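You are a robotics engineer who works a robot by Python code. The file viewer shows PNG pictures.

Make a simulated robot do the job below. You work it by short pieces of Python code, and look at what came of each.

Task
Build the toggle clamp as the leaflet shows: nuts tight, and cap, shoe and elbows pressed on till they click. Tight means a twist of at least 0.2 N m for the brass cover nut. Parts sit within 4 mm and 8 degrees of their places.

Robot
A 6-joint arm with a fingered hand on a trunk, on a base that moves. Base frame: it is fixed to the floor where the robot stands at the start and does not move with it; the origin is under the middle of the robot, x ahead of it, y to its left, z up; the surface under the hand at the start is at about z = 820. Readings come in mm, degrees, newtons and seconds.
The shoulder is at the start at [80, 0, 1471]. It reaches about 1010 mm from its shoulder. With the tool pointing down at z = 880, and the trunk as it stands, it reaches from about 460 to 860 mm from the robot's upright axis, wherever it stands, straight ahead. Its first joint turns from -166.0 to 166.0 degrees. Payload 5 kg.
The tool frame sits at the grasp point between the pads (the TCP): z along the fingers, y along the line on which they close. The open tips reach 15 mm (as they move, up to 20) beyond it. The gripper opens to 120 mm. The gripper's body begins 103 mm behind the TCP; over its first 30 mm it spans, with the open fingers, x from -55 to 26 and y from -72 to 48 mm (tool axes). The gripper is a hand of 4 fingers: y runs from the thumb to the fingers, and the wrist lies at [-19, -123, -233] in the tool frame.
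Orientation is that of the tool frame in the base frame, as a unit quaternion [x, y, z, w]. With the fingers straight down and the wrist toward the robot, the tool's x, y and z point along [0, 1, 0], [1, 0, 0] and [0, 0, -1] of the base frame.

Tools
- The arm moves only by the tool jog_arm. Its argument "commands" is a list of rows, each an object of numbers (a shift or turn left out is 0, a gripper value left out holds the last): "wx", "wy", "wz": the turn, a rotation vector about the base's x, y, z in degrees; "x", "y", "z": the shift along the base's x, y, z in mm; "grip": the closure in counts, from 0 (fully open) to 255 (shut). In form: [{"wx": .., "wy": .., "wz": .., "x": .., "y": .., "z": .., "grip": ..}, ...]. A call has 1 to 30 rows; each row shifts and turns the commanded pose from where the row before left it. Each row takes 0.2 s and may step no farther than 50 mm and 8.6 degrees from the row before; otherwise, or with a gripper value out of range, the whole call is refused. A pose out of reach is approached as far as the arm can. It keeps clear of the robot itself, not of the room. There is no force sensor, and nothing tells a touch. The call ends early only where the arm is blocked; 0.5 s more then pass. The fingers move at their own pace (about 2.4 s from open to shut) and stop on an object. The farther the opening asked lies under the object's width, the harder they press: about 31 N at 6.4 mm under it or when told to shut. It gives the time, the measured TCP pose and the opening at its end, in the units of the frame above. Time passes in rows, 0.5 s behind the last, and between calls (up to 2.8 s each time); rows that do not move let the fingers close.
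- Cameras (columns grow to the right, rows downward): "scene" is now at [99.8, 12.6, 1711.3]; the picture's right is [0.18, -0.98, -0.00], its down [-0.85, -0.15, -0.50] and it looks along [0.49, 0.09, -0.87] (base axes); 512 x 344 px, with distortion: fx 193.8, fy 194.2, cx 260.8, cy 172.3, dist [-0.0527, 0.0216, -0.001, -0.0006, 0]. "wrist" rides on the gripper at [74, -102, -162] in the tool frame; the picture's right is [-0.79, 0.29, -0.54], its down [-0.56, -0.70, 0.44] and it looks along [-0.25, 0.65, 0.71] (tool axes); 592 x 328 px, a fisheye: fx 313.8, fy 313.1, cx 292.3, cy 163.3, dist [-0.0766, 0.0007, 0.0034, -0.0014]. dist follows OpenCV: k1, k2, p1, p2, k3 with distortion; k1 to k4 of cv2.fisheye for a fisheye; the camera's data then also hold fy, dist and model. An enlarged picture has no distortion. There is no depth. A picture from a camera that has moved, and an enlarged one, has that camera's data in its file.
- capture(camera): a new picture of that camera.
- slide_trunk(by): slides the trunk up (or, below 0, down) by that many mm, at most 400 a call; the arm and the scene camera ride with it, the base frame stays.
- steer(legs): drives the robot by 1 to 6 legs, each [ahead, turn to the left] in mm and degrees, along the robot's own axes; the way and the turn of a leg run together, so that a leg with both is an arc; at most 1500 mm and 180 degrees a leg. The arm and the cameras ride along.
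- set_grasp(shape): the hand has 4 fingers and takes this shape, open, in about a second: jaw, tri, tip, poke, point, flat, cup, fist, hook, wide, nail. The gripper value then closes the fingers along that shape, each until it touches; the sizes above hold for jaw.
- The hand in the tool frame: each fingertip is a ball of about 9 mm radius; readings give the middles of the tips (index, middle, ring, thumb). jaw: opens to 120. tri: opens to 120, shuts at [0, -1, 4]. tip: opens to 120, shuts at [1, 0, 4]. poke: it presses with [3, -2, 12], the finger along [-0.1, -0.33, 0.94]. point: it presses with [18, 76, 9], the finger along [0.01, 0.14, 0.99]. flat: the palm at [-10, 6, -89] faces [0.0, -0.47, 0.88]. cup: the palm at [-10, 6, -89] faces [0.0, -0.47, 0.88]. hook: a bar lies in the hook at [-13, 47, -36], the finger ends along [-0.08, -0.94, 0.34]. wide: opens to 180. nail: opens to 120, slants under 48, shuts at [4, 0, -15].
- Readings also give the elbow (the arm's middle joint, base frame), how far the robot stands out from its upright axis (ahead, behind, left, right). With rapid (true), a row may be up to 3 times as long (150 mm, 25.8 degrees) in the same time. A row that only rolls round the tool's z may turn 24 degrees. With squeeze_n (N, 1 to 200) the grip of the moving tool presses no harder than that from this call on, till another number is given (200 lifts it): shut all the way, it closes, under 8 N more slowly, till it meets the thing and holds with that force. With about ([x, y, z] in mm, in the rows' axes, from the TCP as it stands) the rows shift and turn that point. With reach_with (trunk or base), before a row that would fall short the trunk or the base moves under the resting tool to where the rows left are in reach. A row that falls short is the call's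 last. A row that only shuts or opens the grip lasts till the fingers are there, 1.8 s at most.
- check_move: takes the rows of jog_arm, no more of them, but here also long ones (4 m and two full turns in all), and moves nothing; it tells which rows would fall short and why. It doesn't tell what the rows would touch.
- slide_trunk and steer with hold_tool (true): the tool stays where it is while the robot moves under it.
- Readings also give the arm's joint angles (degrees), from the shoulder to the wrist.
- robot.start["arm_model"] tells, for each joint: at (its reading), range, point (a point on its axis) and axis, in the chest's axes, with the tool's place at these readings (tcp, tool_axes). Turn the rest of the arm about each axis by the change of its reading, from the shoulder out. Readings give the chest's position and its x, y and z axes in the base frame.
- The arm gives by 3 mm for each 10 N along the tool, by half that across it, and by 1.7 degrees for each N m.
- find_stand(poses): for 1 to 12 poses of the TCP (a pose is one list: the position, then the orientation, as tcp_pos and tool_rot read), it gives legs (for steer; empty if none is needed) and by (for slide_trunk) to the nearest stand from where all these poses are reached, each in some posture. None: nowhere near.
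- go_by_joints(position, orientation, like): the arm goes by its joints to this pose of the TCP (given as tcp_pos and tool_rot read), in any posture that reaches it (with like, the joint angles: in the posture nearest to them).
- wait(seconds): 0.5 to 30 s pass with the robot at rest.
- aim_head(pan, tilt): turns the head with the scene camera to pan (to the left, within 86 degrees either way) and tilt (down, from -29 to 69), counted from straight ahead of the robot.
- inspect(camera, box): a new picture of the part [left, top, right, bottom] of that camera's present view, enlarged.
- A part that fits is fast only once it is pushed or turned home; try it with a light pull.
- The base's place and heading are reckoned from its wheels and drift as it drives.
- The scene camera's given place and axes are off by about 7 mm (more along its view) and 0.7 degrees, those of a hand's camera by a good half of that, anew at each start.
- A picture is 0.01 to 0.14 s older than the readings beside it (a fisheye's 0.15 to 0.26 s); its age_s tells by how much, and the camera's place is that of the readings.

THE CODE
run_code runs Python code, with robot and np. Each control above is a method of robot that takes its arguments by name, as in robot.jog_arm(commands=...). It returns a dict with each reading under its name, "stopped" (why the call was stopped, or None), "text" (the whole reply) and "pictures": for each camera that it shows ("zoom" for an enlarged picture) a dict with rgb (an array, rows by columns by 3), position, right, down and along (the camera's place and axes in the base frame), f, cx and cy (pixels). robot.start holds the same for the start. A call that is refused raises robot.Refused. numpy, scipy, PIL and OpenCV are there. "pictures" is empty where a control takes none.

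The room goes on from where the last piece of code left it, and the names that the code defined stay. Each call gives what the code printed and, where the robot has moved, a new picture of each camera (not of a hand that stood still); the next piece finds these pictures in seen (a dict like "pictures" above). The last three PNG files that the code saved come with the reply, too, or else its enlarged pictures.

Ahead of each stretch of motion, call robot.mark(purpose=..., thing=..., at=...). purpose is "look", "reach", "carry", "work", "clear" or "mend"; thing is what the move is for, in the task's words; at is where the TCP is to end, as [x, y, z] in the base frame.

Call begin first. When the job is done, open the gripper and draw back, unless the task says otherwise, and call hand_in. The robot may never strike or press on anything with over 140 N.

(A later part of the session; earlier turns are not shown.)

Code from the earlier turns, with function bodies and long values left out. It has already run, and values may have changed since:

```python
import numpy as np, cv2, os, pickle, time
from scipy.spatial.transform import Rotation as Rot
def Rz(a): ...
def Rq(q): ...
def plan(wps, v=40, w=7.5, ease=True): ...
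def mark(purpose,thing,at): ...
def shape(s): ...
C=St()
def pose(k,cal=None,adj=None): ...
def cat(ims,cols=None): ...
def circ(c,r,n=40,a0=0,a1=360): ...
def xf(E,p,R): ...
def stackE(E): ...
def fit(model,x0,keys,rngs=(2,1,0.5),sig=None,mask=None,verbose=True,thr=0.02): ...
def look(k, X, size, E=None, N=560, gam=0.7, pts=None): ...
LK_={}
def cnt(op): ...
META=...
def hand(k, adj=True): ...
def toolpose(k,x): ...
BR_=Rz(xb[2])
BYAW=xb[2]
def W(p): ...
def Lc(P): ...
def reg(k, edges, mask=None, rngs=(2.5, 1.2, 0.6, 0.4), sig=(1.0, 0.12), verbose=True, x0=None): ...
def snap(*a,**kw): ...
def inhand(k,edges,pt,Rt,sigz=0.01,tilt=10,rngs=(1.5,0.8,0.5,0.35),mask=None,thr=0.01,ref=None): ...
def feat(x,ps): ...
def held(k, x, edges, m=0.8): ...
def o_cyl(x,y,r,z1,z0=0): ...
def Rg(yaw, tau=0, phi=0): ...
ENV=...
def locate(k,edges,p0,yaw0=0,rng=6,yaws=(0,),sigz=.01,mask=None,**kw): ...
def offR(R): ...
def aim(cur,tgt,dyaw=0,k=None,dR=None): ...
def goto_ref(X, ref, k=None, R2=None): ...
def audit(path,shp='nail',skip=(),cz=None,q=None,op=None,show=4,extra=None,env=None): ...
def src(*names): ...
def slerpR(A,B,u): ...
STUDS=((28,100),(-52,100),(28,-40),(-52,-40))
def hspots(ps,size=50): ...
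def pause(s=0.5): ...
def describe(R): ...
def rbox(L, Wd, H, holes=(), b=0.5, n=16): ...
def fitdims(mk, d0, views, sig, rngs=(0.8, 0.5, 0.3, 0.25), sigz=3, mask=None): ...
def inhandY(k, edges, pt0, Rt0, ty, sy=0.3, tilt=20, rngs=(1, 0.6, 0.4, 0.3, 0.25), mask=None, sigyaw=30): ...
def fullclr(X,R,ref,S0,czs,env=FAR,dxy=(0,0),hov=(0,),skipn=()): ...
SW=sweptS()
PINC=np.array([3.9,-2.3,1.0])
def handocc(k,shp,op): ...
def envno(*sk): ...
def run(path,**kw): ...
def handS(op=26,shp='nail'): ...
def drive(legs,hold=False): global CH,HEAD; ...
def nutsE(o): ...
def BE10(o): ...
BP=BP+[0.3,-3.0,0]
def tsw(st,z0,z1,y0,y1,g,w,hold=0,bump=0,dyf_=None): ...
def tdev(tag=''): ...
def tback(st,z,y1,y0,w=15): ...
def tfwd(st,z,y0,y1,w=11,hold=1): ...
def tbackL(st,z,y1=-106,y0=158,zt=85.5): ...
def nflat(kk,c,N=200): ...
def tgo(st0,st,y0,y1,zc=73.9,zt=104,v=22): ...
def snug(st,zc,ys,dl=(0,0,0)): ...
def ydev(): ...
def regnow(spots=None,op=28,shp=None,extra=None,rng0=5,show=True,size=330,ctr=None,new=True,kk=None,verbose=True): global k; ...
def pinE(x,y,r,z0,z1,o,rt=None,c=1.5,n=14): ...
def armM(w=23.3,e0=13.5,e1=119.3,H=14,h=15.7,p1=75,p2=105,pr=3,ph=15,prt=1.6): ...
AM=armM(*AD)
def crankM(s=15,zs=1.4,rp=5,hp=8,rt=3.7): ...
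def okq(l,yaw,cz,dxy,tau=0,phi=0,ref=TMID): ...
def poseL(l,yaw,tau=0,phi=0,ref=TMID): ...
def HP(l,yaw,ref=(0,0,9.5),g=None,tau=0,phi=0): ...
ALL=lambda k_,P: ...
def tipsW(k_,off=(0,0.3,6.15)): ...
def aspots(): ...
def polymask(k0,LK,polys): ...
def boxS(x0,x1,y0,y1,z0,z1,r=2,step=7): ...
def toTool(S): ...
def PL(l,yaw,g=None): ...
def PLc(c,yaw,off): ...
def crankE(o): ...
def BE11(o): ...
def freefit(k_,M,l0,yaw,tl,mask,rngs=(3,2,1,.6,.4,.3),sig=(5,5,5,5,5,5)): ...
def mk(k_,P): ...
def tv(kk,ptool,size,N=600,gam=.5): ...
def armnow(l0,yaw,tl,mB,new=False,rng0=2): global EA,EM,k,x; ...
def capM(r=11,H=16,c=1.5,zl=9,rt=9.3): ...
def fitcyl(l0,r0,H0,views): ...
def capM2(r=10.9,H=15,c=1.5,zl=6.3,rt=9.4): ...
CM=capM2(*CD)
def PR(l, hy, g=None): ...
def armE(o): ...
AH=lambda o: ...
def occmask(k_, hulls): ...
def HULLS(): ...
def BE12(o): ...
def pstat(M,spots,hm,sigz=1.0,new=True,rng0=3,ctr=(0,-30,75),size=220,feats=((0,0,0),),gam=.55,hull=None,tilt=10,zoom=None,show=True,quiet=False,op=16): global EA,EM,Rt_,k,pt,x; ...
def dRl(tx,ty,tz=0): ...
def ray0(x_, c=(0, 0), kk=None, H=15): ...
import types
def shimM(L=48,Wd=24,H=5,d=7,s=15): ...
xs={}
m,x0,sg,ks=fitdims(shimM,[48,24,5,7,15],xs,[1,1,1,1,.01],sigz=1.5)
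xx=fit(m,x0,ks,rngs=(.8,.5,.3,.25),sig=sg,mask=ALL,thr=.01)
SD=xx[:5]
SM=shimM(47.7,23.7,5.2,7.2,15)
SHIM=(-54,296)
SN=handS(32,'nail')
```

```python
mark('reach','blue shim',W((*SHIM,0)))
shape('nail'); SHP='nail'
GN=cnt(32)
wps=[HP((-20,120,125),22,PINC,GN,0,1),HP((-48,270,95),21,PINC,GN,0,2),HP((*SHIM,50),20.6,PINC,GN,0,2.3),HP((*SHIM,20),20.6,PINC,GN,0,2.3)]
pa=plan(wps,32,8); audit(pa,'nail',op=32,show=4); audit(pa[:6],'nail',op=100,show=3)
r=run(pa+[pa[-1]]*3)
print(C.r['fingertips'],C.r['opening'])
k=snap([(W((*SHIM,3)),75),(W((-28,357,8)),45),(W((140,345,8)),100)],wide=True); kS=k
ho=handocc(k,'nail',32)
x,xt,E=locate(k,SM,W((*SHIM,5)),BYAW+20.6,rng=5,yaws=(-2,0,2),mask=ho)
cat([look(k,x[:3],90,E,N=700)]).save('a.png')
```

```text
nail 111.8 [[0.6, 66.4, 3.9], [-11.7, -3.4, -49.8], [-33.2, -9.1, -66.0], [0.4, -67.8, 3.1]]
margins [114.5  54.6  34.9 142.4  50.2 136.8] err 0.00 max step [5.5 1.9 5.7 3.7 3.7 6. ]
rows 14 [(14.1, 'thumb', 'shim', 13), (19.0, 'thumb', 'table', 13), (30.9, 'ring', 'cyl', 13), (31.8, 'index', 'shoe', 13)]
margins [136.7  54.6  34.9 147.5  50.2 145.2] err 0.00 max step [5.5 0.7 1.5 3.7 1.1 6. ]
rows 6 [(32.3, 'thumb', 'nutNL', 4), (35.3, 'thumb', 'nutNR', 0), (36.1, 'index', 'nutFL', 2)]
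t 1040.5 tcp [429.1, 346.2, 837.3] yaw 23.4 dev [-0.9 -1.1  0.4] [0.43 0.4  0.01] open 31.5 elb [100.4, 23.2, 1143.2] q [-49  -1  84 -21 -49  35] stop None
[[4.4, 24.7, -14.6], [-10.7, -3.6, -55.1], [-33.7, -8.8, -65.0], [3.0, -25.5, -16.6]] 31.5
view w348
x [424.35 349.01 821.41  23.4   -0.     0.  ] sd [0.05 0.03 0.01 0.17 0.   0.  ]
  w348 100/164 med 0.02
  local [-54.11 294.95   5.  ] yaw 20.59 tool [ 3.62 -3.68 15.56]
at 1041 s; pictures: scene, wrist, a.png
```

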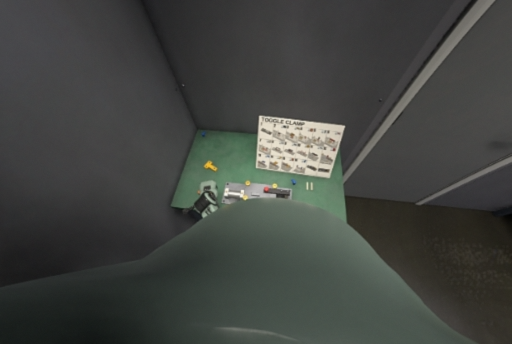

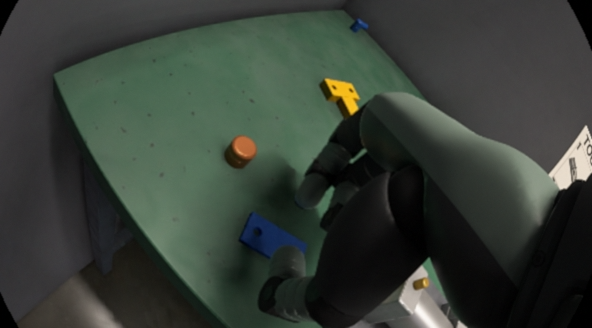

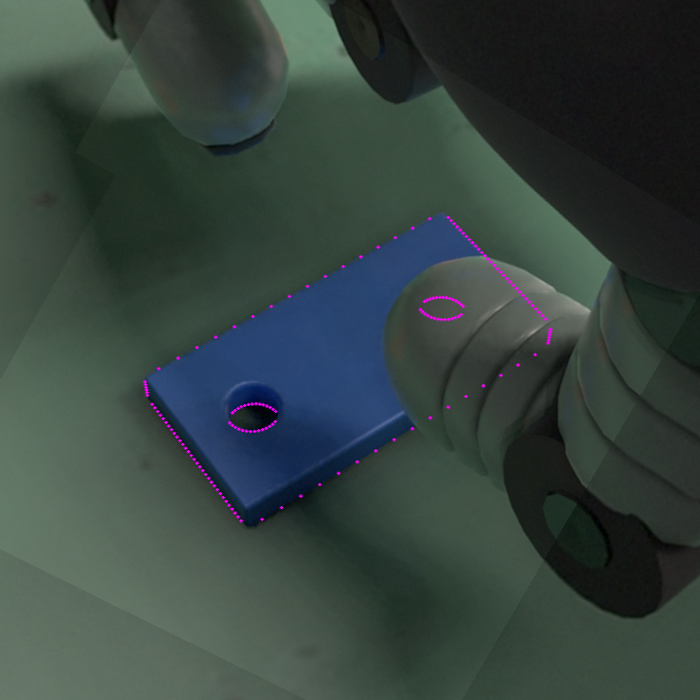

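```python
NREF=np.array([3.5,-2.0,1.0])
p,R=goto_ref(x[:3]-[0,0,5+1.3],NREF,k)
r=run([(p+[0,0,z],R,GN) for z in (15,8,3,0,0,0)])
print(C.r['fingertips'],C.r['opening'])
k=snap([(W((*SHIM,3)),75)],wide=False); ho=handocc(k,'nail',32)
x,xt,E=locate(k,SM,x[:3],x[3],rng=3,mask=ho)
cat([look(k,x[:3],80,E,N=700)]).save('a.png')
```

```text
t 1041.8 tcp [428.3, 346.1, 816.2] yaw 23.4 dev [-0.6 -1.   0.2] [0.43 0.4  0.01] open 31.5 elb [100.1, 29.8, 1145.9] q [-49   0  79 -22 -45  37] stop None
[[4.4, 24.7, -14.6], [-10.7, -3.6, -55.1], [-33.7, -8.8, -65.0], [3.0, -25.5, -16.6]] 31.5
view w349
x [424.86 349.24 821.41  23.55   0.     0.  ] sd [0.04 0.03 0.01 0.15 0.   0.  ]
  w349 125/164 med 0.04
  local [-53.59 295.15   5.  ] yaw 20.74 tool [ 3.29 -2.4  -5.78]
at 1042 s; pictures: scene, wrist, a.png
```

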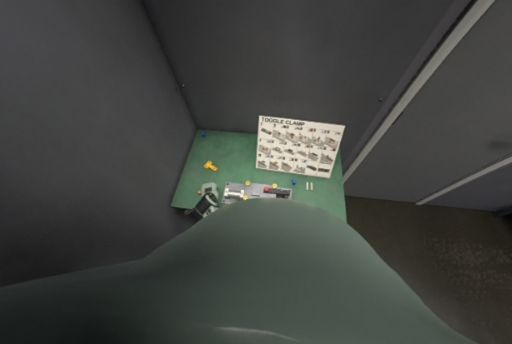

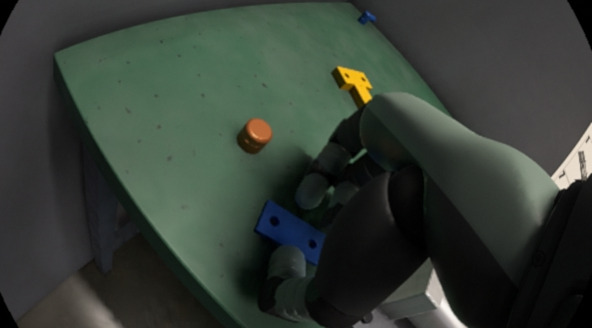

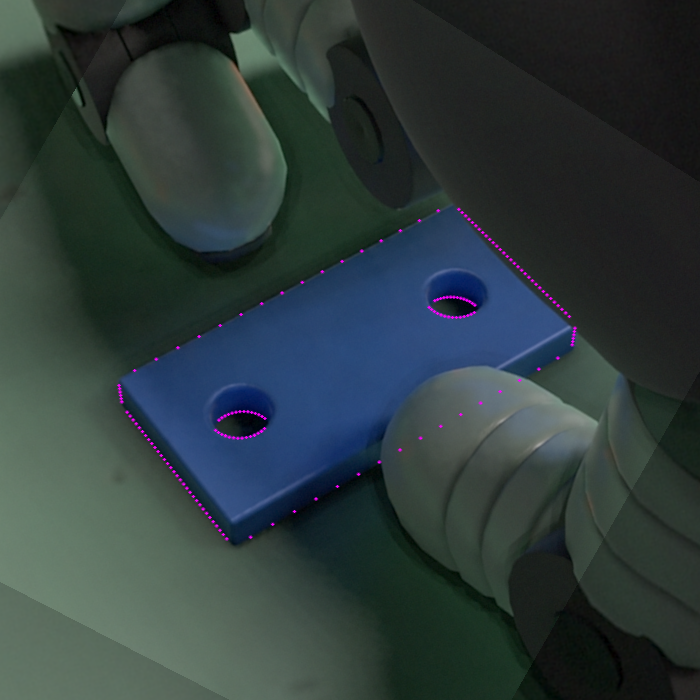

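```python
p=C.p+[0,0,-1.5]
r=run([(p,C.R,GN)]*2)
print(C.r['fingertips'])
r=run([(p,C.R,255)]*2,squeeze_n=7)
print(C.r['fingertips'],C.r['opening'])
k=snap([(W((*SHIM,3)),75)],wide=False); ho=handocc(k,'nail',19)
x,E=freefit(k,SM,Lc(x[:3]),x[3]-BYAW,(0,0),ho,rngs=(2,1,.6,.4,.3),sig=(5,5,.7,5,5,5)); print(toolpose(k,x)[0])
cat([look(k,x[:3],80,E,N=700)]).save('a.png')
```

```text
t 1042.3 tcp [429.1, 347.1, 815.4] yaw 23.4 dev [0.2 0.  0.9] [0.43 0.4  0.01] open 31.5 elb [100.1, 29.8, 1145.9] q [-49   0  79 -22 -45  37] stop None
[[4.4, 24.7, -14.6], [-10.7, -3.6, -55.1], [-33.7, -8.8, -65.0], [3.0, -25.5, -16.6]]
t 1043.4 tcp [429.3, 347.1, 815.0] yaw 23.4 dev [0.4 0.  0.5] [0.43 0.4  0.01] open 19.0 elb [100.1, 29.8, 1145.9] q [-49   0  79 -22 -45  37] stop None
[[4.5, 16.5, -14.3], [-11.3, -4.1, -59.0], [-33.1, -8.4, -66.7], [2.6, -20.6, -17.0]] 19.0
view w350
x [425.77 349.73 821.61  24.89  -0.22   0.98] sd [0.3  0.04 0.39 0.25 0.37 0.38]
  w350 117/164 med 0.04
  local [-52.66 295.6    5.2 ] yaw 22.07 tilt [-0.17  0.99]
[ 3.46 -1.98 -7.2 ]
at 1043 s; pictures: scene, wrist, a.png
```

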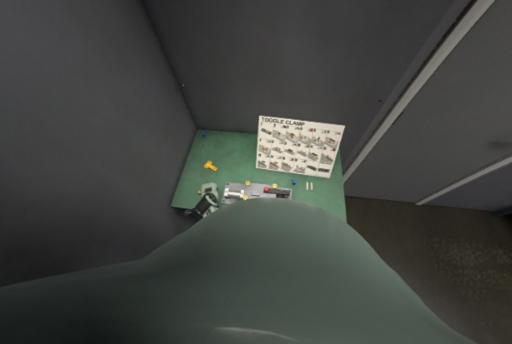

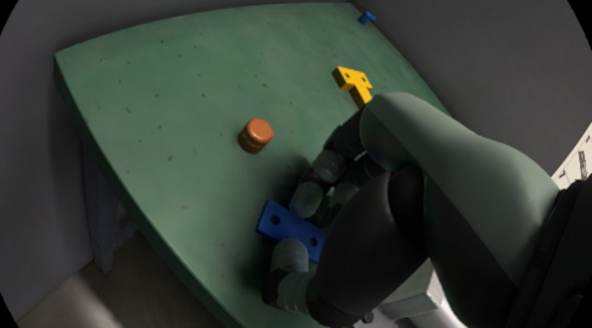

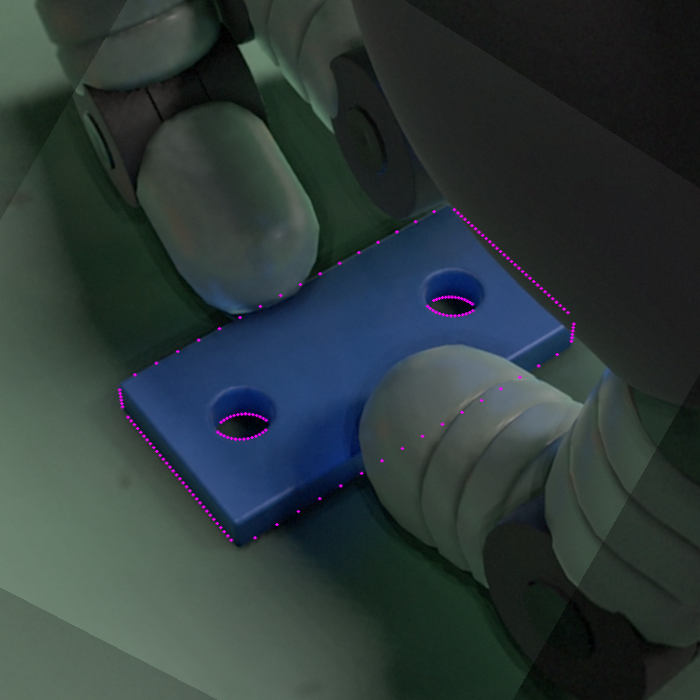

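```python
mark('carry','blue shim',W((0,-90,72)))
pt,Rt_=toolpose(k,x); p0=C.p.copy()
r=run([(p0+[0,0,z],C.R,255) for z in (3,9,17,25,33,33)])
print(C.r['fingertips'],C.r['opening'])
k=snap(hspots([(0,0,-2)],75),wide=False)
X=hand(k)[0]+hand(k)[1]@pt
im=look(k,X,80,None,N=800); LS=LK_[k]; cat([im]).save('a.png')
```

```text
t 1044.8 tcp [428.1, 346.6, 846.7] yaw 23.4 dev [-0.8 -0.5 -0.8] [0.43 0.4  0.01] open 16.4 elb [95.9, 21.3, 1144.5] q [-49  -1  86 -20 -50  34] stop None
[[4.8, 16.6, -14.1], [-10.9, -2.9, -70.0], [-33.0, -5.0, -77.9], [3.5, -20.5, -15.4]] 16.4
view w351
at 1045 s; pictures: scene, wrist, a.png
```

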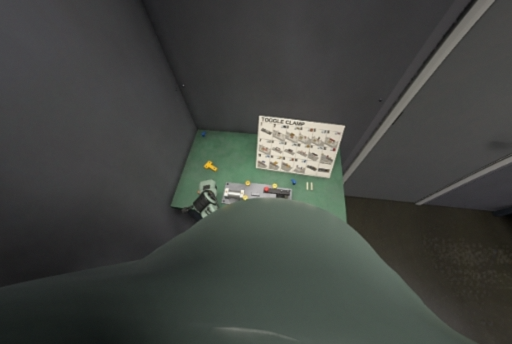

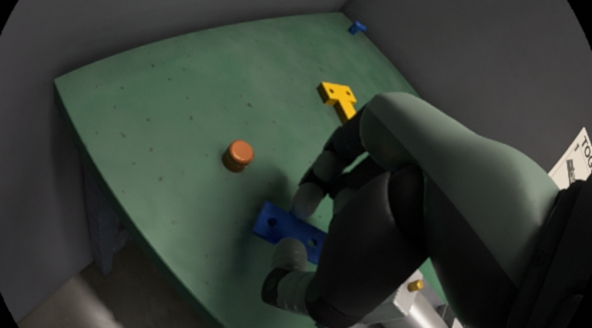

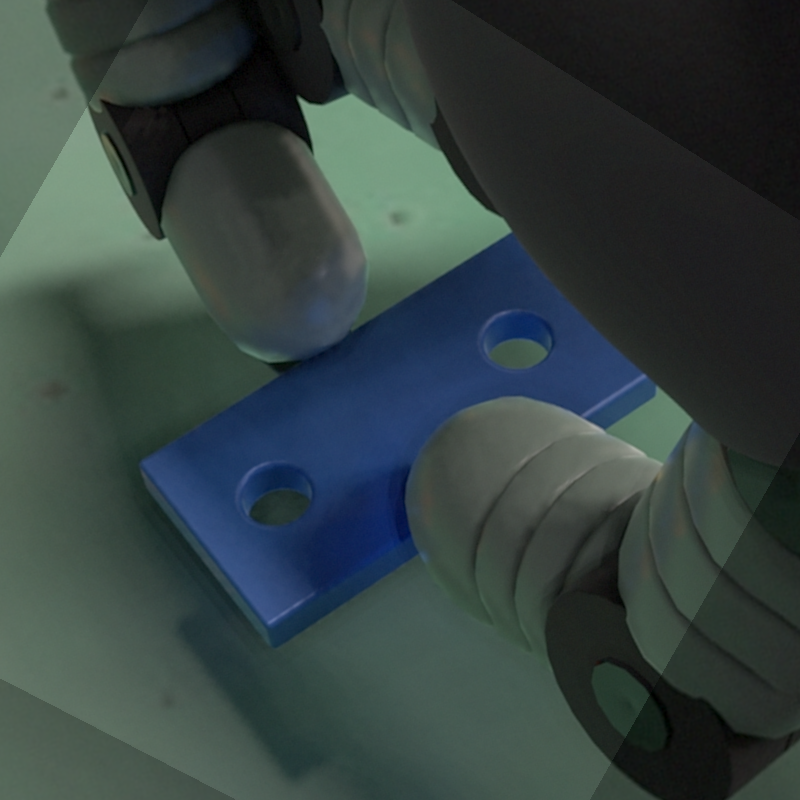

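```python
mS=polymask(k,LS,[[(40,-200),(70,80),(160,240),(215,330),(262,365),(300,366),(352,335),(372,270),(315,140),(300,-200)],[(320,-200),(325,70),(435,140),(500,218),(600,335),(695,425),(660,462),(600,425),(560,402),(500,392),(440,415),(403,480),(408,545),(440,600),(535,660),(620,820),(1400,820),(1400,-200)]])
ptT=pt.copy(); RtT=Rt_.copy()
x,pt,Rt_,EA=inhand(k,SM,pt+[0,0,1.5],Rt_,sigz=2,mask=mS,rngs=(2,1,.6,.4,.3))
print(pt-ptT,np.degrees(Rot.from_matrix(Rt_@RtT.T).as_rotvec()))
x,pt,Rt_,EA=inhandY(k,SM,pt,Rt_,ptT[1],sy=.3,mask=mS)
print(pt-ptT,np.degrees(Rot.from_matrix(Rt_@RtT.T).as_rotvec()))
P,T=stackE(EA); m_=mS(k,P); cat([look(k,X,80,[(P[m_],T[m_])],N=600),tv('w350',(3.5,-2,-4),60),tv(k,(3.5,-2,-4),60)]).save('a.png')
```

```text
x [424.21 349.37 853.16  23.66  -5.83  -2.84] sd [0.29 0.04 0.39 0.25 0.42 0.44]
  w351 114/164 med 0.03
  tool [ 3.96 -2.53 -5.8 ] local [-54.23 295.31  36.75] yaw 20.85 tilt [-5.83 -2.84]
[ 0.5  -0.56  1.39] [-1.35 -6.66  0.93]
  tool [ 3.83 -2.28 -5.39] local [-53.94 295.29  36.35] yaw 20.78 tilt [-6.16 -2.74  0.  ]
[ 0.37 -0.3   1.8 ] [-1.46 -6.92  0.99]
at 1045 s; pictures: a.png
```

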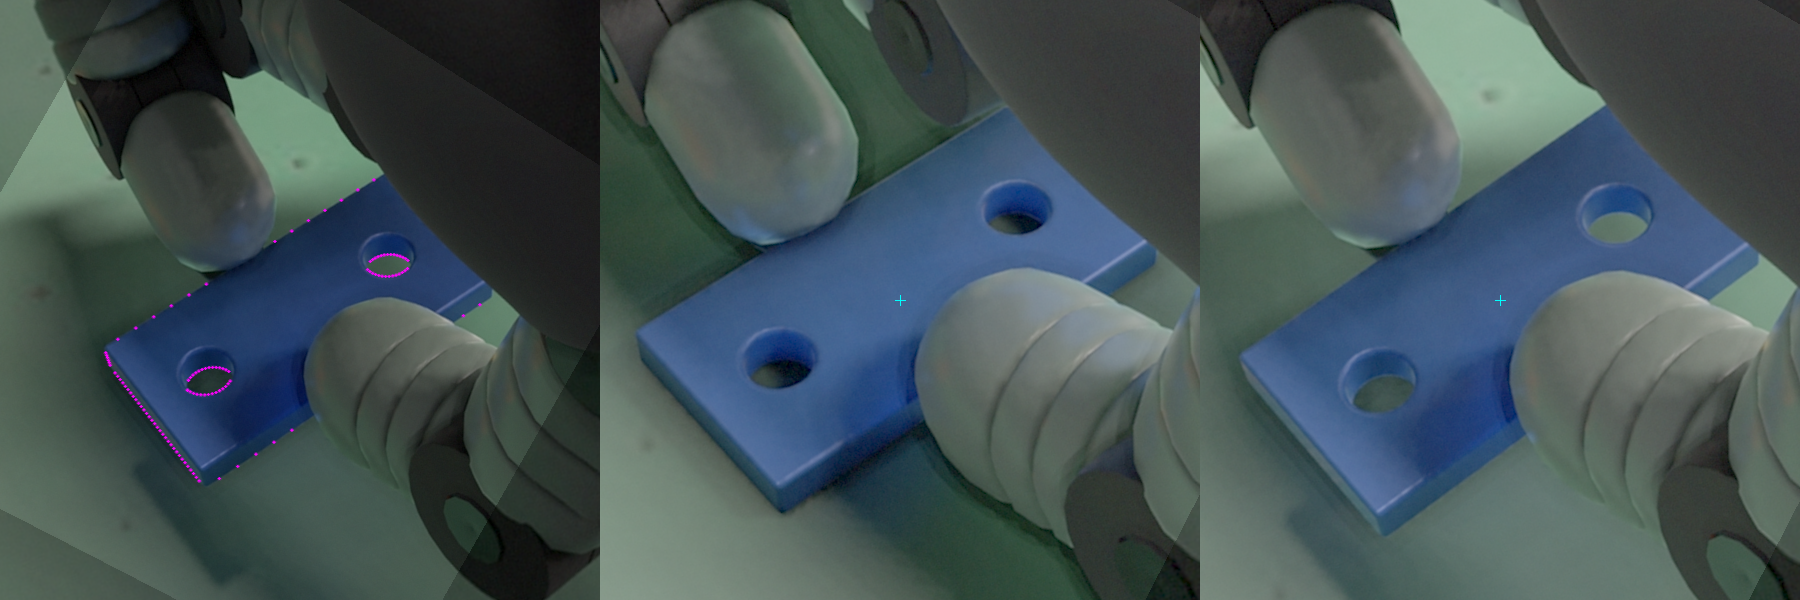

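```python
k0=k; pt0,Rt0=pt.copy(),Rt_.copy()
pause(1.0); print(C.r['fingertips'],C.r['opening'])
k=snap(hspots([(0,0,-2)],75),wide=False)
x,pt,Rt_,EA=inhandY(k,SM,pt,Rt_,ptT[1],sy=.3,mask=mS)
print(pt-pt0,np.degrees(Rot.from_matrix(Rt_@Rt0.T).as_rotvec()))
cat([tv(k0,(3.5,-2,-4),60),tv(k,(3.5,-2,-4),60)]).save('a.png')
```

```text
t 1045.8 tcp [428.2, 346.8, 846.5] yaw 23.4 dev [-0.7 -0.3 -1. ] [0.43 0.4  0.01] open 16.4 elb [95.9, 21.3, 1144.5] q [-49  -1  86 -20 -50  34] stop None
[[4.8, 16.6, -14.1], [-10.9, -2.9, -70.0], [-33.0, -5.0, -77.9], [3.5, -20.5, -15.4]] 16.4
view w352
  tool [ 3.85 -2.28 -5.33] local [-53.83 295.57  36.09] yaw 20.84 tilt [-6.02 -3.25  0.  ]
[ 0.01 -0.    0.06] [-0.52 -0.05 -0.09]
at 1046 s; pictures: scene, wrist, a.png
```

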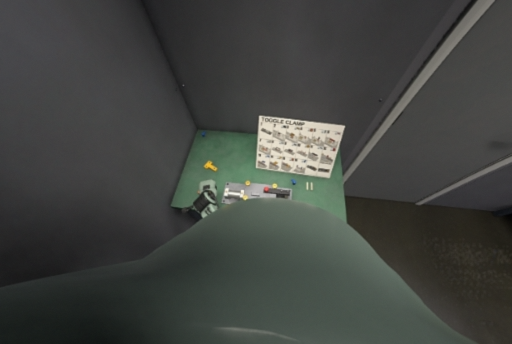

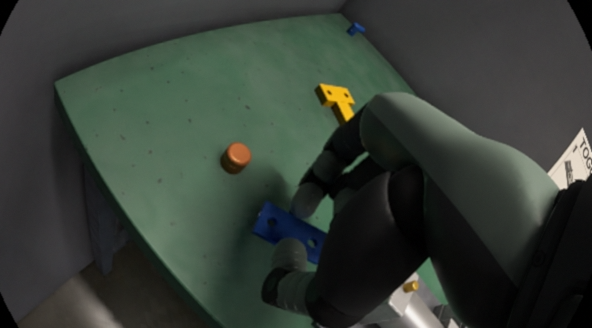

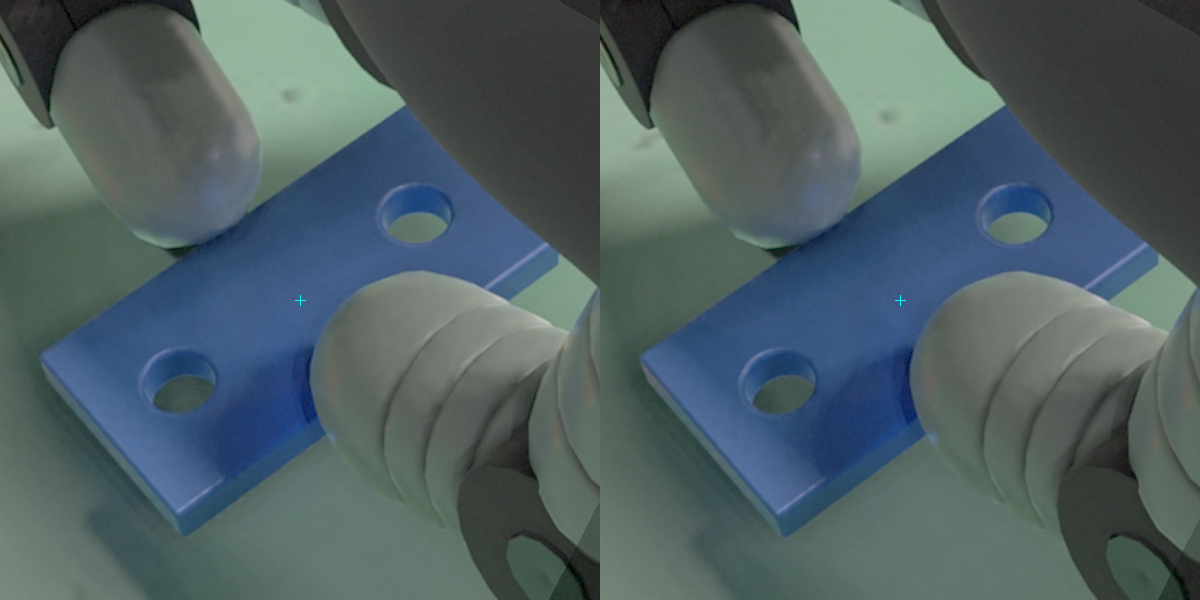

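```python
ENV.pop('shim',None)
exS=toTool(boxS(-12,12,-24,24,-5,0))
pa=plan([PL((-50,280,95),19),PL((-35,170,122),13),PL((-8,-30,122),3),PL((0,-88,106),0),PL((-0.3,-90,95),-0.2)],30,8)
audit(pa,'nail',op=17,extra=exS,show=5); print(describe(pa[-1][1]))
audit(pa+[PL((-0.3,-90,76.5),-0.2)],'nail',op=26,extra=None,show=5)
r=run(pa+[pa[-1]]*3)
EXH=[(np.r_[W((0,0,86.2)),0,0,0],CM,1.0,lambda L:(np.hypot(L[:,0],L[:,1])<11.6)&(L[:,2]>71.05))]
def BE13(o): return BE10(o)+armE(o)+xf(CM(o-[0,0,86.2]),[0,0,86.2],np.eye(3))
BEM=BE13
MSP=[(W((*c,62)),55) for c in STUDS]+[(W((-12,20,56)),200),(W((-26,52,62)),80),(W((-51,-90,70)),50),(W((0,-90,72)),75),(W((0,0,76)),55),(W((5,-45,62)),110)]
pstat(SM,hspots([(0,0,-2)],75),mS,sigz=.4,feats=((0,15,-5),(0,-15,-5)),ctr=(-5,-40,70),size=220,zoom=((0,-90,85),75),op=17)
```

```text
margins [115.8  52.6  35.  144.6  52.4 139.7] err 0.01 max step [5.2 2.  6.1 5.7 3.1 4.2]
rows 17 [(3.5, 'part', 'armpins', 16), (17.9, 'thumb', 'arm', 16), (20.3, 'thumb', 'postN', 16), (27.1, 'part', 'nutFR', 16), (29.3, 'part', 'capon', 13)]
yaw -0.6 tau 7.3 phi 1.1
margins [115.8  52.6  35.  144.   52.4 139.7] err 0.01 max step [5.2 2.  6.1 5.7 3.1 4.2]
rows 18 [(1.8, 'thumb', 'postN', 17), (2.6, 'thumb', 'arm', 17), (5.3, 'mid', 'armpins', 17), (16.8, 'thumb', 'postF', 17), (29.2, 'index', 'nutFR', 17)]
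t 1049.9 tcp [499.3, -37.2, 905.2] yaw 2.4 dev [-2.  -2.1  0.1] [0.72 0.1  0.21] open 16.3 elb [47.9, 6.4, 1145.3] q [ 17 -10 104  21 -61 -22] stop None
view w353
x [-0.67 -1.69  0.31  0.09  0.05  0.16] sd [0.15 0.13 0.11 0.03 0.05 0.02]
  w353 601/1156 med 0.08
x [496.63 -34.91 910.7    2.97  -3.21  -0.05] sd [0.04 0.04 0.01 0.23 0.38 0.43]
  w353 114/164 med 0.03
  tool [ 4.07 -2.56 -5.45] local [ -0.76 -92.06  94.28] yaw 0.16 tilt [-3.21 -0.05]
feat [[-0.81, -77.36, 88.45], [-0.73, -107.31, 90.13]] change [ 0.23 -0.28 -0.11] [ 0.   -3.98 -0.07] hand-cmd [-0.03 -2.22 -0.9 ] tilt local [-3.2   0.11] open 16.3
at 1050 s; pictures: scene, wrist, a.png
```

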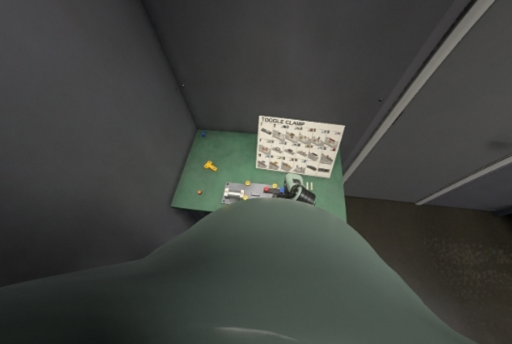

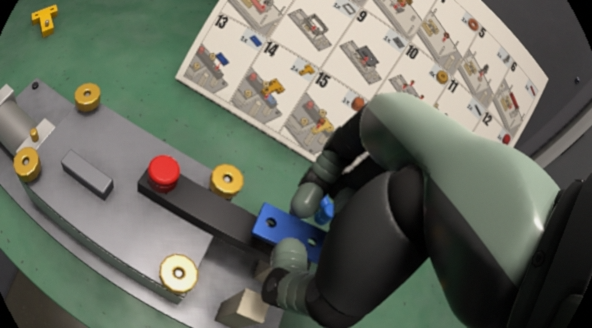

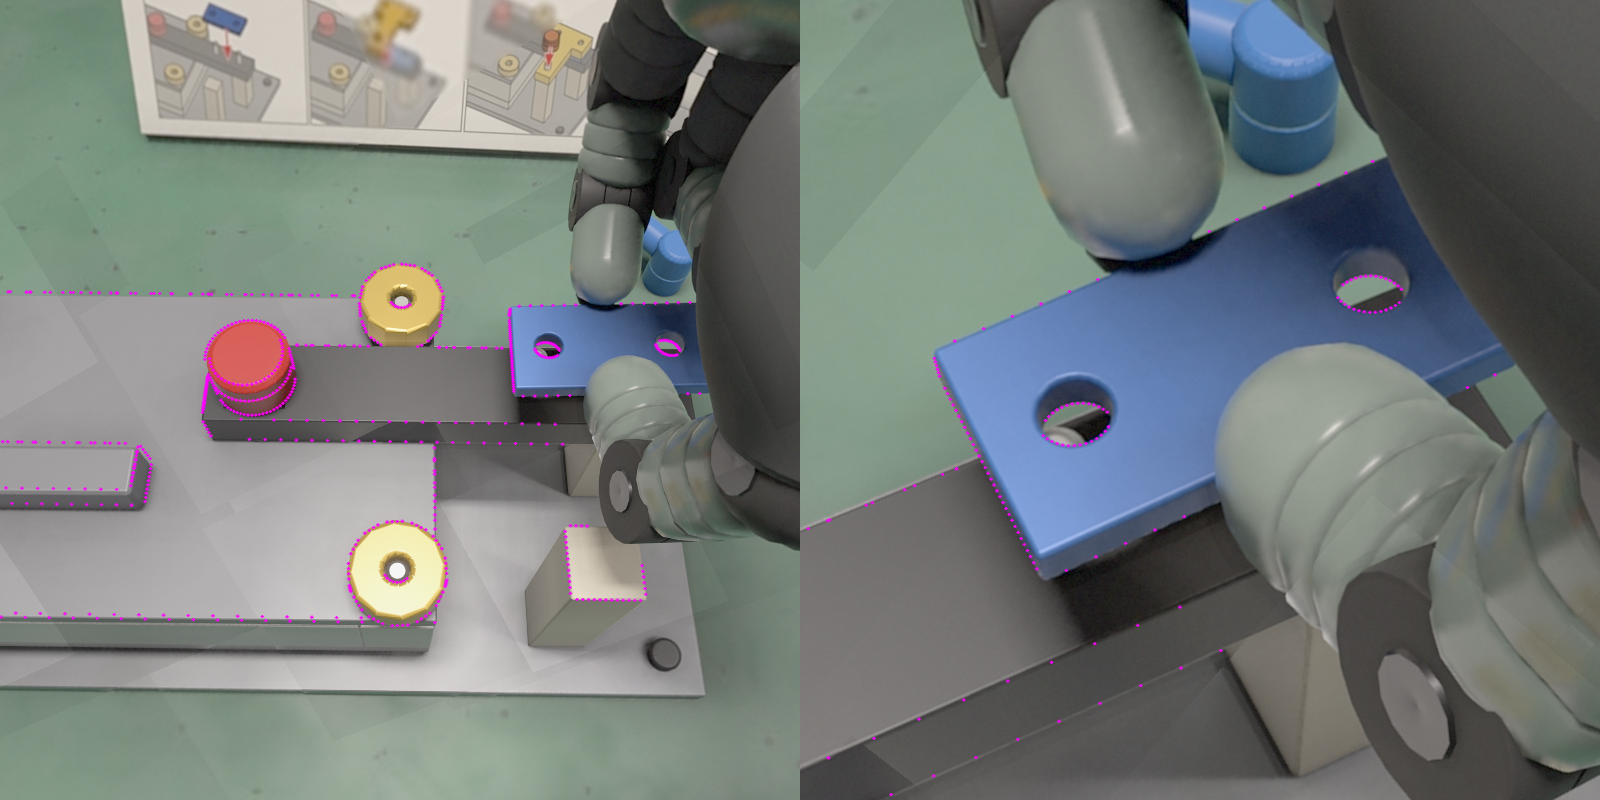

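```python
def pinsM(y1=75,y2=105,ph=15.65):
    return lambda o: pinE(0,-y1,2.96,0,ph,o,2.1)+pinE(0,-y2,2.96,0,ph,o,2.1)
for kk in ('w347','w341','w343','w344'):
    def m(x_,k_):
        o=Lc(pose(k_)[0]); return xf(pinE(x_[0],x_[1],2.96,70.75,86.4+x_[4],o,2.1)+pinE(x_[2],x_[3],2.96,70.75,86.4+x_[4],o,2.1),BP,BR_)
    xx=fit(m,[-.3,-75,-.4,-105,0],[kk],rngs=(1.5,.8,.5,.3),sig=[3,3,3,3,1],mask=ALL,thr=.01,verbose=False); print(kk,xx.round(2))
oc=occmask(k,HULLS()); hd=held(k,x,SM); ho=handocc(k,'nail',17)
def m(x_,k_):
    R_=Rz(x_[2]); p_=np.array([x_[0],x_[1],70.75]); return xf(xf(AM(R_.T@(Lc(pose(k_)[0])-p_)),p_,R_),BP,BR_)
xx=fit(m,[0,0,-.2],[k],rngs=(1.5,.8,.5,.3),sig=[3,3,3],mask=lambda k_,P: mS(k_,P)&hd(k_,P)&ho(k_,P)&oc(k_,P),thr=.01); print([(np.array([xx[0],xx[1],0])+Rz(xx[2])@[0,-d,0])[:2].round(2) for d in (75,105)])
cat([look(k,W((0,-75,86)),22,xf([circ([-.3,-75,86.4],2.1,16),circ([-.3,-75,85.2],3,24)],BP,BR_),N=600,gam=.5),look(k,W((0,-20,66)),90,m(xx,k),N=600,gam=.5)]).save('a.png')
```

```text
w347 [   0.49  -75.3     0.6  -105.41    0.29]
w341 [   0.12  -74.85    0.12 -104.86    0.22]
w343 [   0.14  -74.88    0.25 -104.97    0.19]
w344 [   0.02  -74.91    0.1  -104.92    0.21]
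x [-0.13  0.04  0.03] sd [0.05 0.03 0.07]
  w353 102/348 med 0.03
[array([ -0.1 , -74.96]), array([  -0.08, -104.96])]
at 1050 s; pictures: a.png
```

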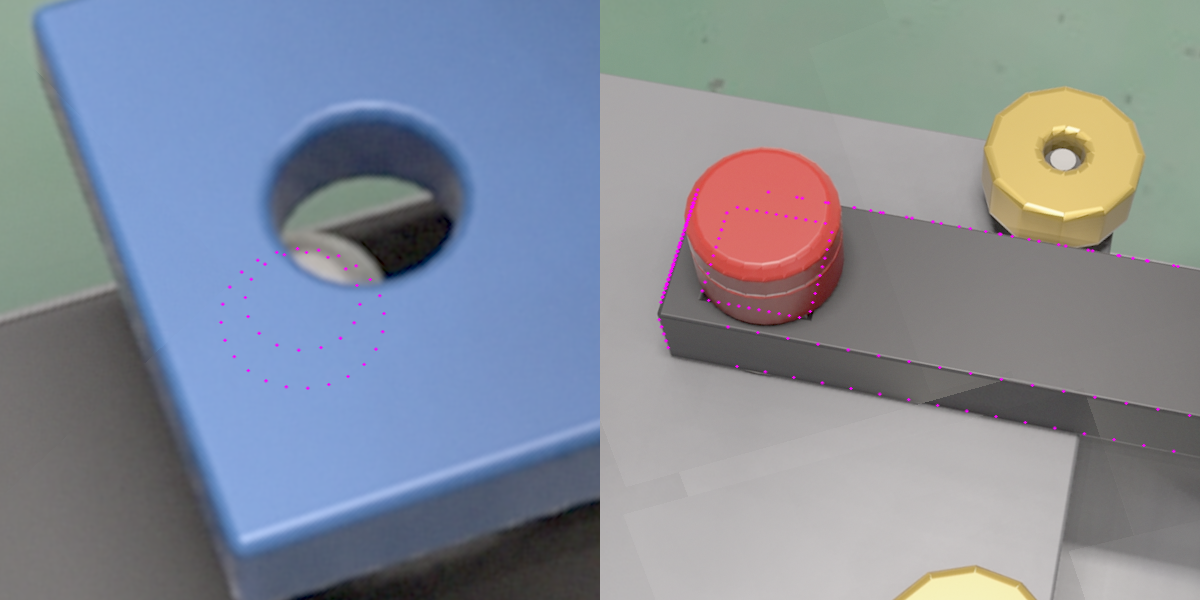

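```python
XARM=np.r_[W((0,0,70.75)),BYAW+0.05,0,0]
def armE(o): return xf(AM(Rz(0.05).T@(o-[0,0,70.85])),[0,0.05,70.85],Rz(0.05))
cur=feat(x,[[0,0,-5]])[0]
p,R=aim(cur,(0.12,-89.9,88.6),dR=dRl(3.0,0,-0.1))
r=run([((C.p+p)/2,slerpR(C.R,R,.5),255)]+[(p,R,255)]*4)
pstat(SM,hspots([(0,0,-2)],75),mS,sigz=.3,feats=((0,15,-5),(0,-15,-5)),ctr=(-5,-40,70),size=220,zoom=((0,-90,85),75),op=17)
```

```text
t 1051.0 tcp [501.8, -34.3, 904.2] yaw 2.4 dev [-0.2 -2.  -0.1] [0.23 0.39 0.37] open 16.3 elb [56.0, 6.6, 1143.4] q [ 18  -9 103  24 -62 -22] stop None
view w354
x [-1.1  -1.15 -0.2  -0.1  -0.    0.07] sd [0.17 0.14 0.11 0.04 0.05 0.02]
  w354 593/1156 med 0.07
x [497.82 -32.69 910.96   3.    -0.68   0.18] sd [0.04 0.04 0.01 0.24 0.4  0.44]
  w354 109/164 med 0.03
  tool [ 4.1  -2.63 -5.51] local [  0.54 -89.9   94.55] yaw 0.19 tilt [-0.68  0.18]
feat [[0.47, -74.96, 89.37], [0.57, -104.96, 89.72]] change [ 0.03 -0.07 -0.06] [-0.18  0.11 -0.08] hand-cmd [ 0.48 -2.25  0.  ] tilt local [-0.68  0.22] open 16.3
at 1051 s; pictures: scene, wrist, a.png
```

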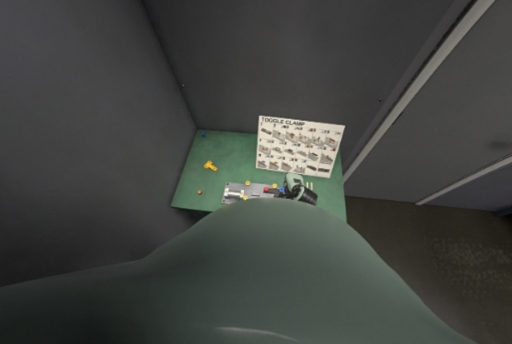

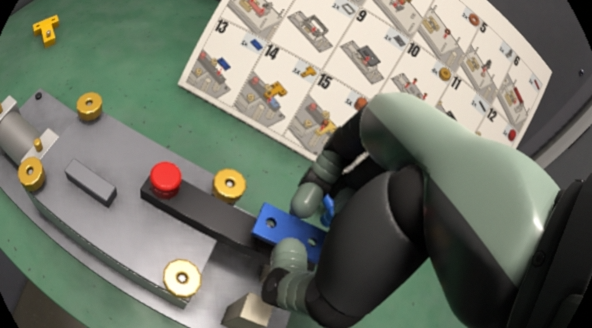

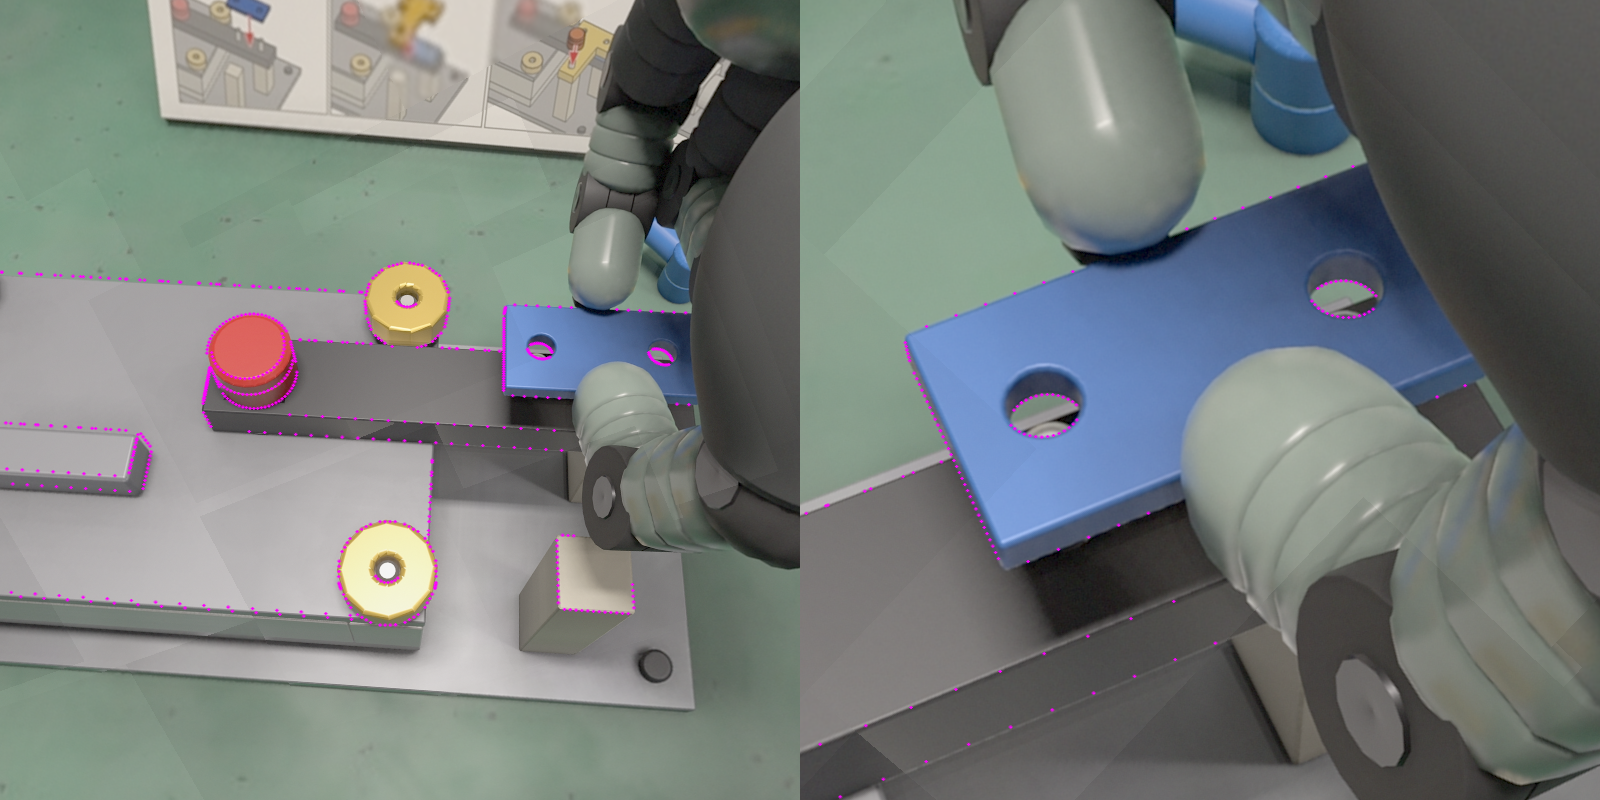

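```python
p=C.p+BR_@[-0.3,0,0]
r=run([(p-[0,0,d],C.R,255) for d in (1.2,2.4,3.6,4.8,6,7.2,7.2)])
pstat(SM,hspots([(0,0,-2)],75),mS,sigz=.3,feats=((0,15,-5),(0,-15,-5)),ctr=(-5,-40,70),size=220,zoom=((0,-90,82),75),op=17)
```

```text
t 1052.5 tcp [503.5, -33.2, 896.8] yaw 2.4 dev [ 1.8 -0.9 -0.3] [0.31 0.48 0.38] open 16.3 elb [55.1, 5.4, 1142.5] q [ 18  -9 102  24 -61 -22] stop None
view w355
x [-2.58 -2.44  1.65  0.12 -0.07  0.14] sd [0.17 0.13 0.12 0.03 0.05 0.02]
  w355 505/1156 med 0.07
x [497.65 -32.67 904.64   2.79  -1.53  -0.08] sd [0.05 0.05 0.01 0.29 0.48 0.49]
  w355 105/164 med 0.06
  tool [ 3.58 -2.44 -5.4 ] local [  0.37 -89.86  88.23] yaw -0.02 tilt [-1.53 -0.08]
feat [[0.38, -75.0, 82.83], [0.37, -104.99, 83.63]] change [-0.52  0.18  0.11] [-0.25 -1.04  0.16] hand-cmd [ 0.4  -1.72  1.08] tilt local [-1.53 -0.  ] open 16.3
at 1053 s; pictures: scene, wrist, a.png
```

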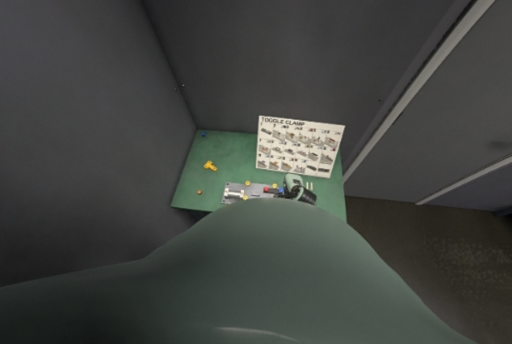

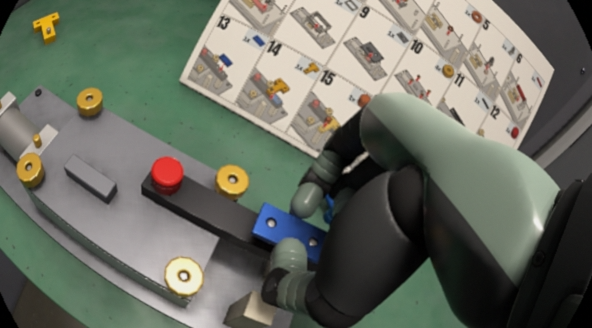

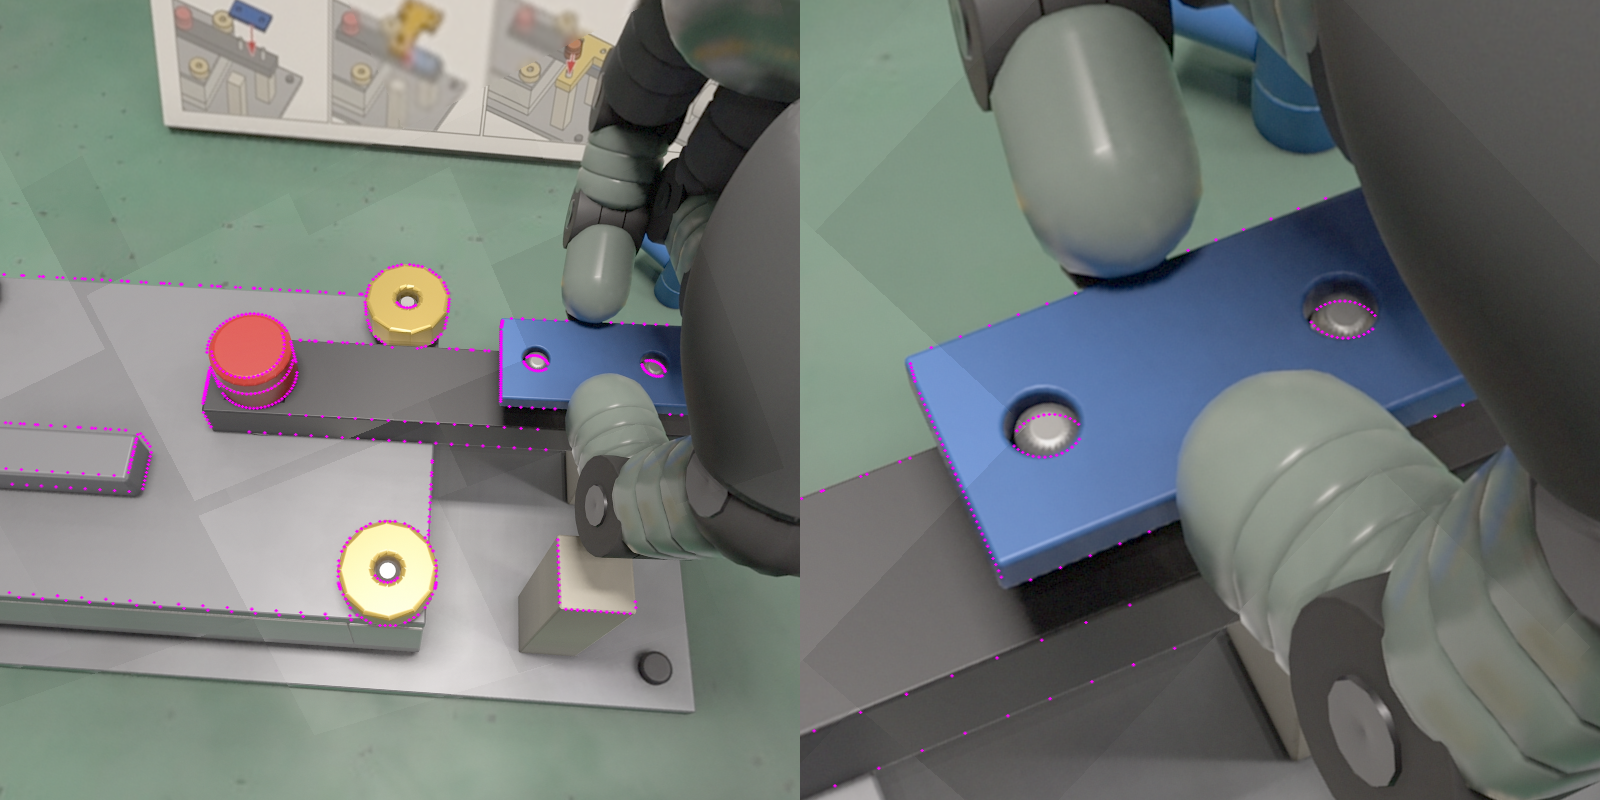

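```python
p=C.p.copy()
audit([(p-[0,0,10.6],C.R,cnt(26))],'nail',op=26,show=4)
r=run([(p-[0,0,d],C.R,255) for d in (2,4.5,7,9,10.6)])
mark('clear','blue shim',p+[0,0,25])
p=C.p.copy(); GR=cnt(27)
r=run([(p,C.R,GR)])
r=run([(p+[0,0,z],C.R,GR) for z in (3,10,20,32,42,42)])
k=snap([(W((0,-90,75)),75)]+MSP,wide=True); kF=k
oc=occmask(k,HULLS()); ho=handocc(k,'nail',27); hd=held(k,np.r_[W((0,-90,75.8)),BYAW,0,0],SM)
EM=reg(k,BEM,mask=lambda k_,P: oc(k_,P)&ho(k_,P)&hd(k_,P),rngs=(3,1.5,.8,.5,.3),sig=(2,.15))
x,E=freefit(k,SM,(0,-90,75.85),0,(0,0),ho,rngs=(1.5,1,.6,.4,.3),sig=(5,5,2,5,5,5))
cat([look(k,W((0,-90,75)),80,None,N=700),look(k,W((-10,-50,68)),190,E,N=700)]).save('a.png')
```

```text
margins [146.7  56.9  47.  140.5  56.4 149.4] err 0.00 max step 
rows 1 [(1.8, 'thumb', 'postN', 0), (2.2, 'thumb', 'arm', 0), (4.3, 'mid', 'armpins', 0), (17.3, 'thumb', 'postF', 0)]
t 1053.7 tcp [501.8, -33.9, 885.9] yaw 2.4 dev [ 0.1 -1.6 -0.6] [0.39 0.4  0.37] open 16.3 elb [55.1, 5.4, 1142.5] q [ 18  -9 100  24 -60 -24] stop None
t 1054.9 tcp [500.9, -34.8, 885.4] yaw 2.4 dev [-0.8 -2.5 -1.1] [0.31 0.48 0.38] open 26.6 elb [55.1, 5.4, 1142.5] q [ 18  -9 100  24 -60 -24] stop None
t 1056.3 tcp [502.4, -32.4, 928.3] yaw 2.2 dev [ 0.7 -0.1 -0.2] [0.15 0.33 0.2 ] open 26.0 elb [54.0, 6.3, 1142.6] q [ 18  -9 107  23 -66 -20] stop None
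view w356
x [-3.   -1.9  -5.13  0.19 -0.39 -0.09] sd [0.18 0.15 0.11 0.03 0.05 0.02]
  w356 598/1156 med 0.12
x [498.15 -32.71 892.12   2.97  -1.18  -0.39] sd [0.58 0.14 1.27 0.32 1.14 1.1 ]
  w356 71/164 med 0.03
  local [  0.86 -89.93  75.71] yaw 0.16 tilt [-1.2  -0.33]
at 1056 s; pictures: scene, wrist, a.png
```

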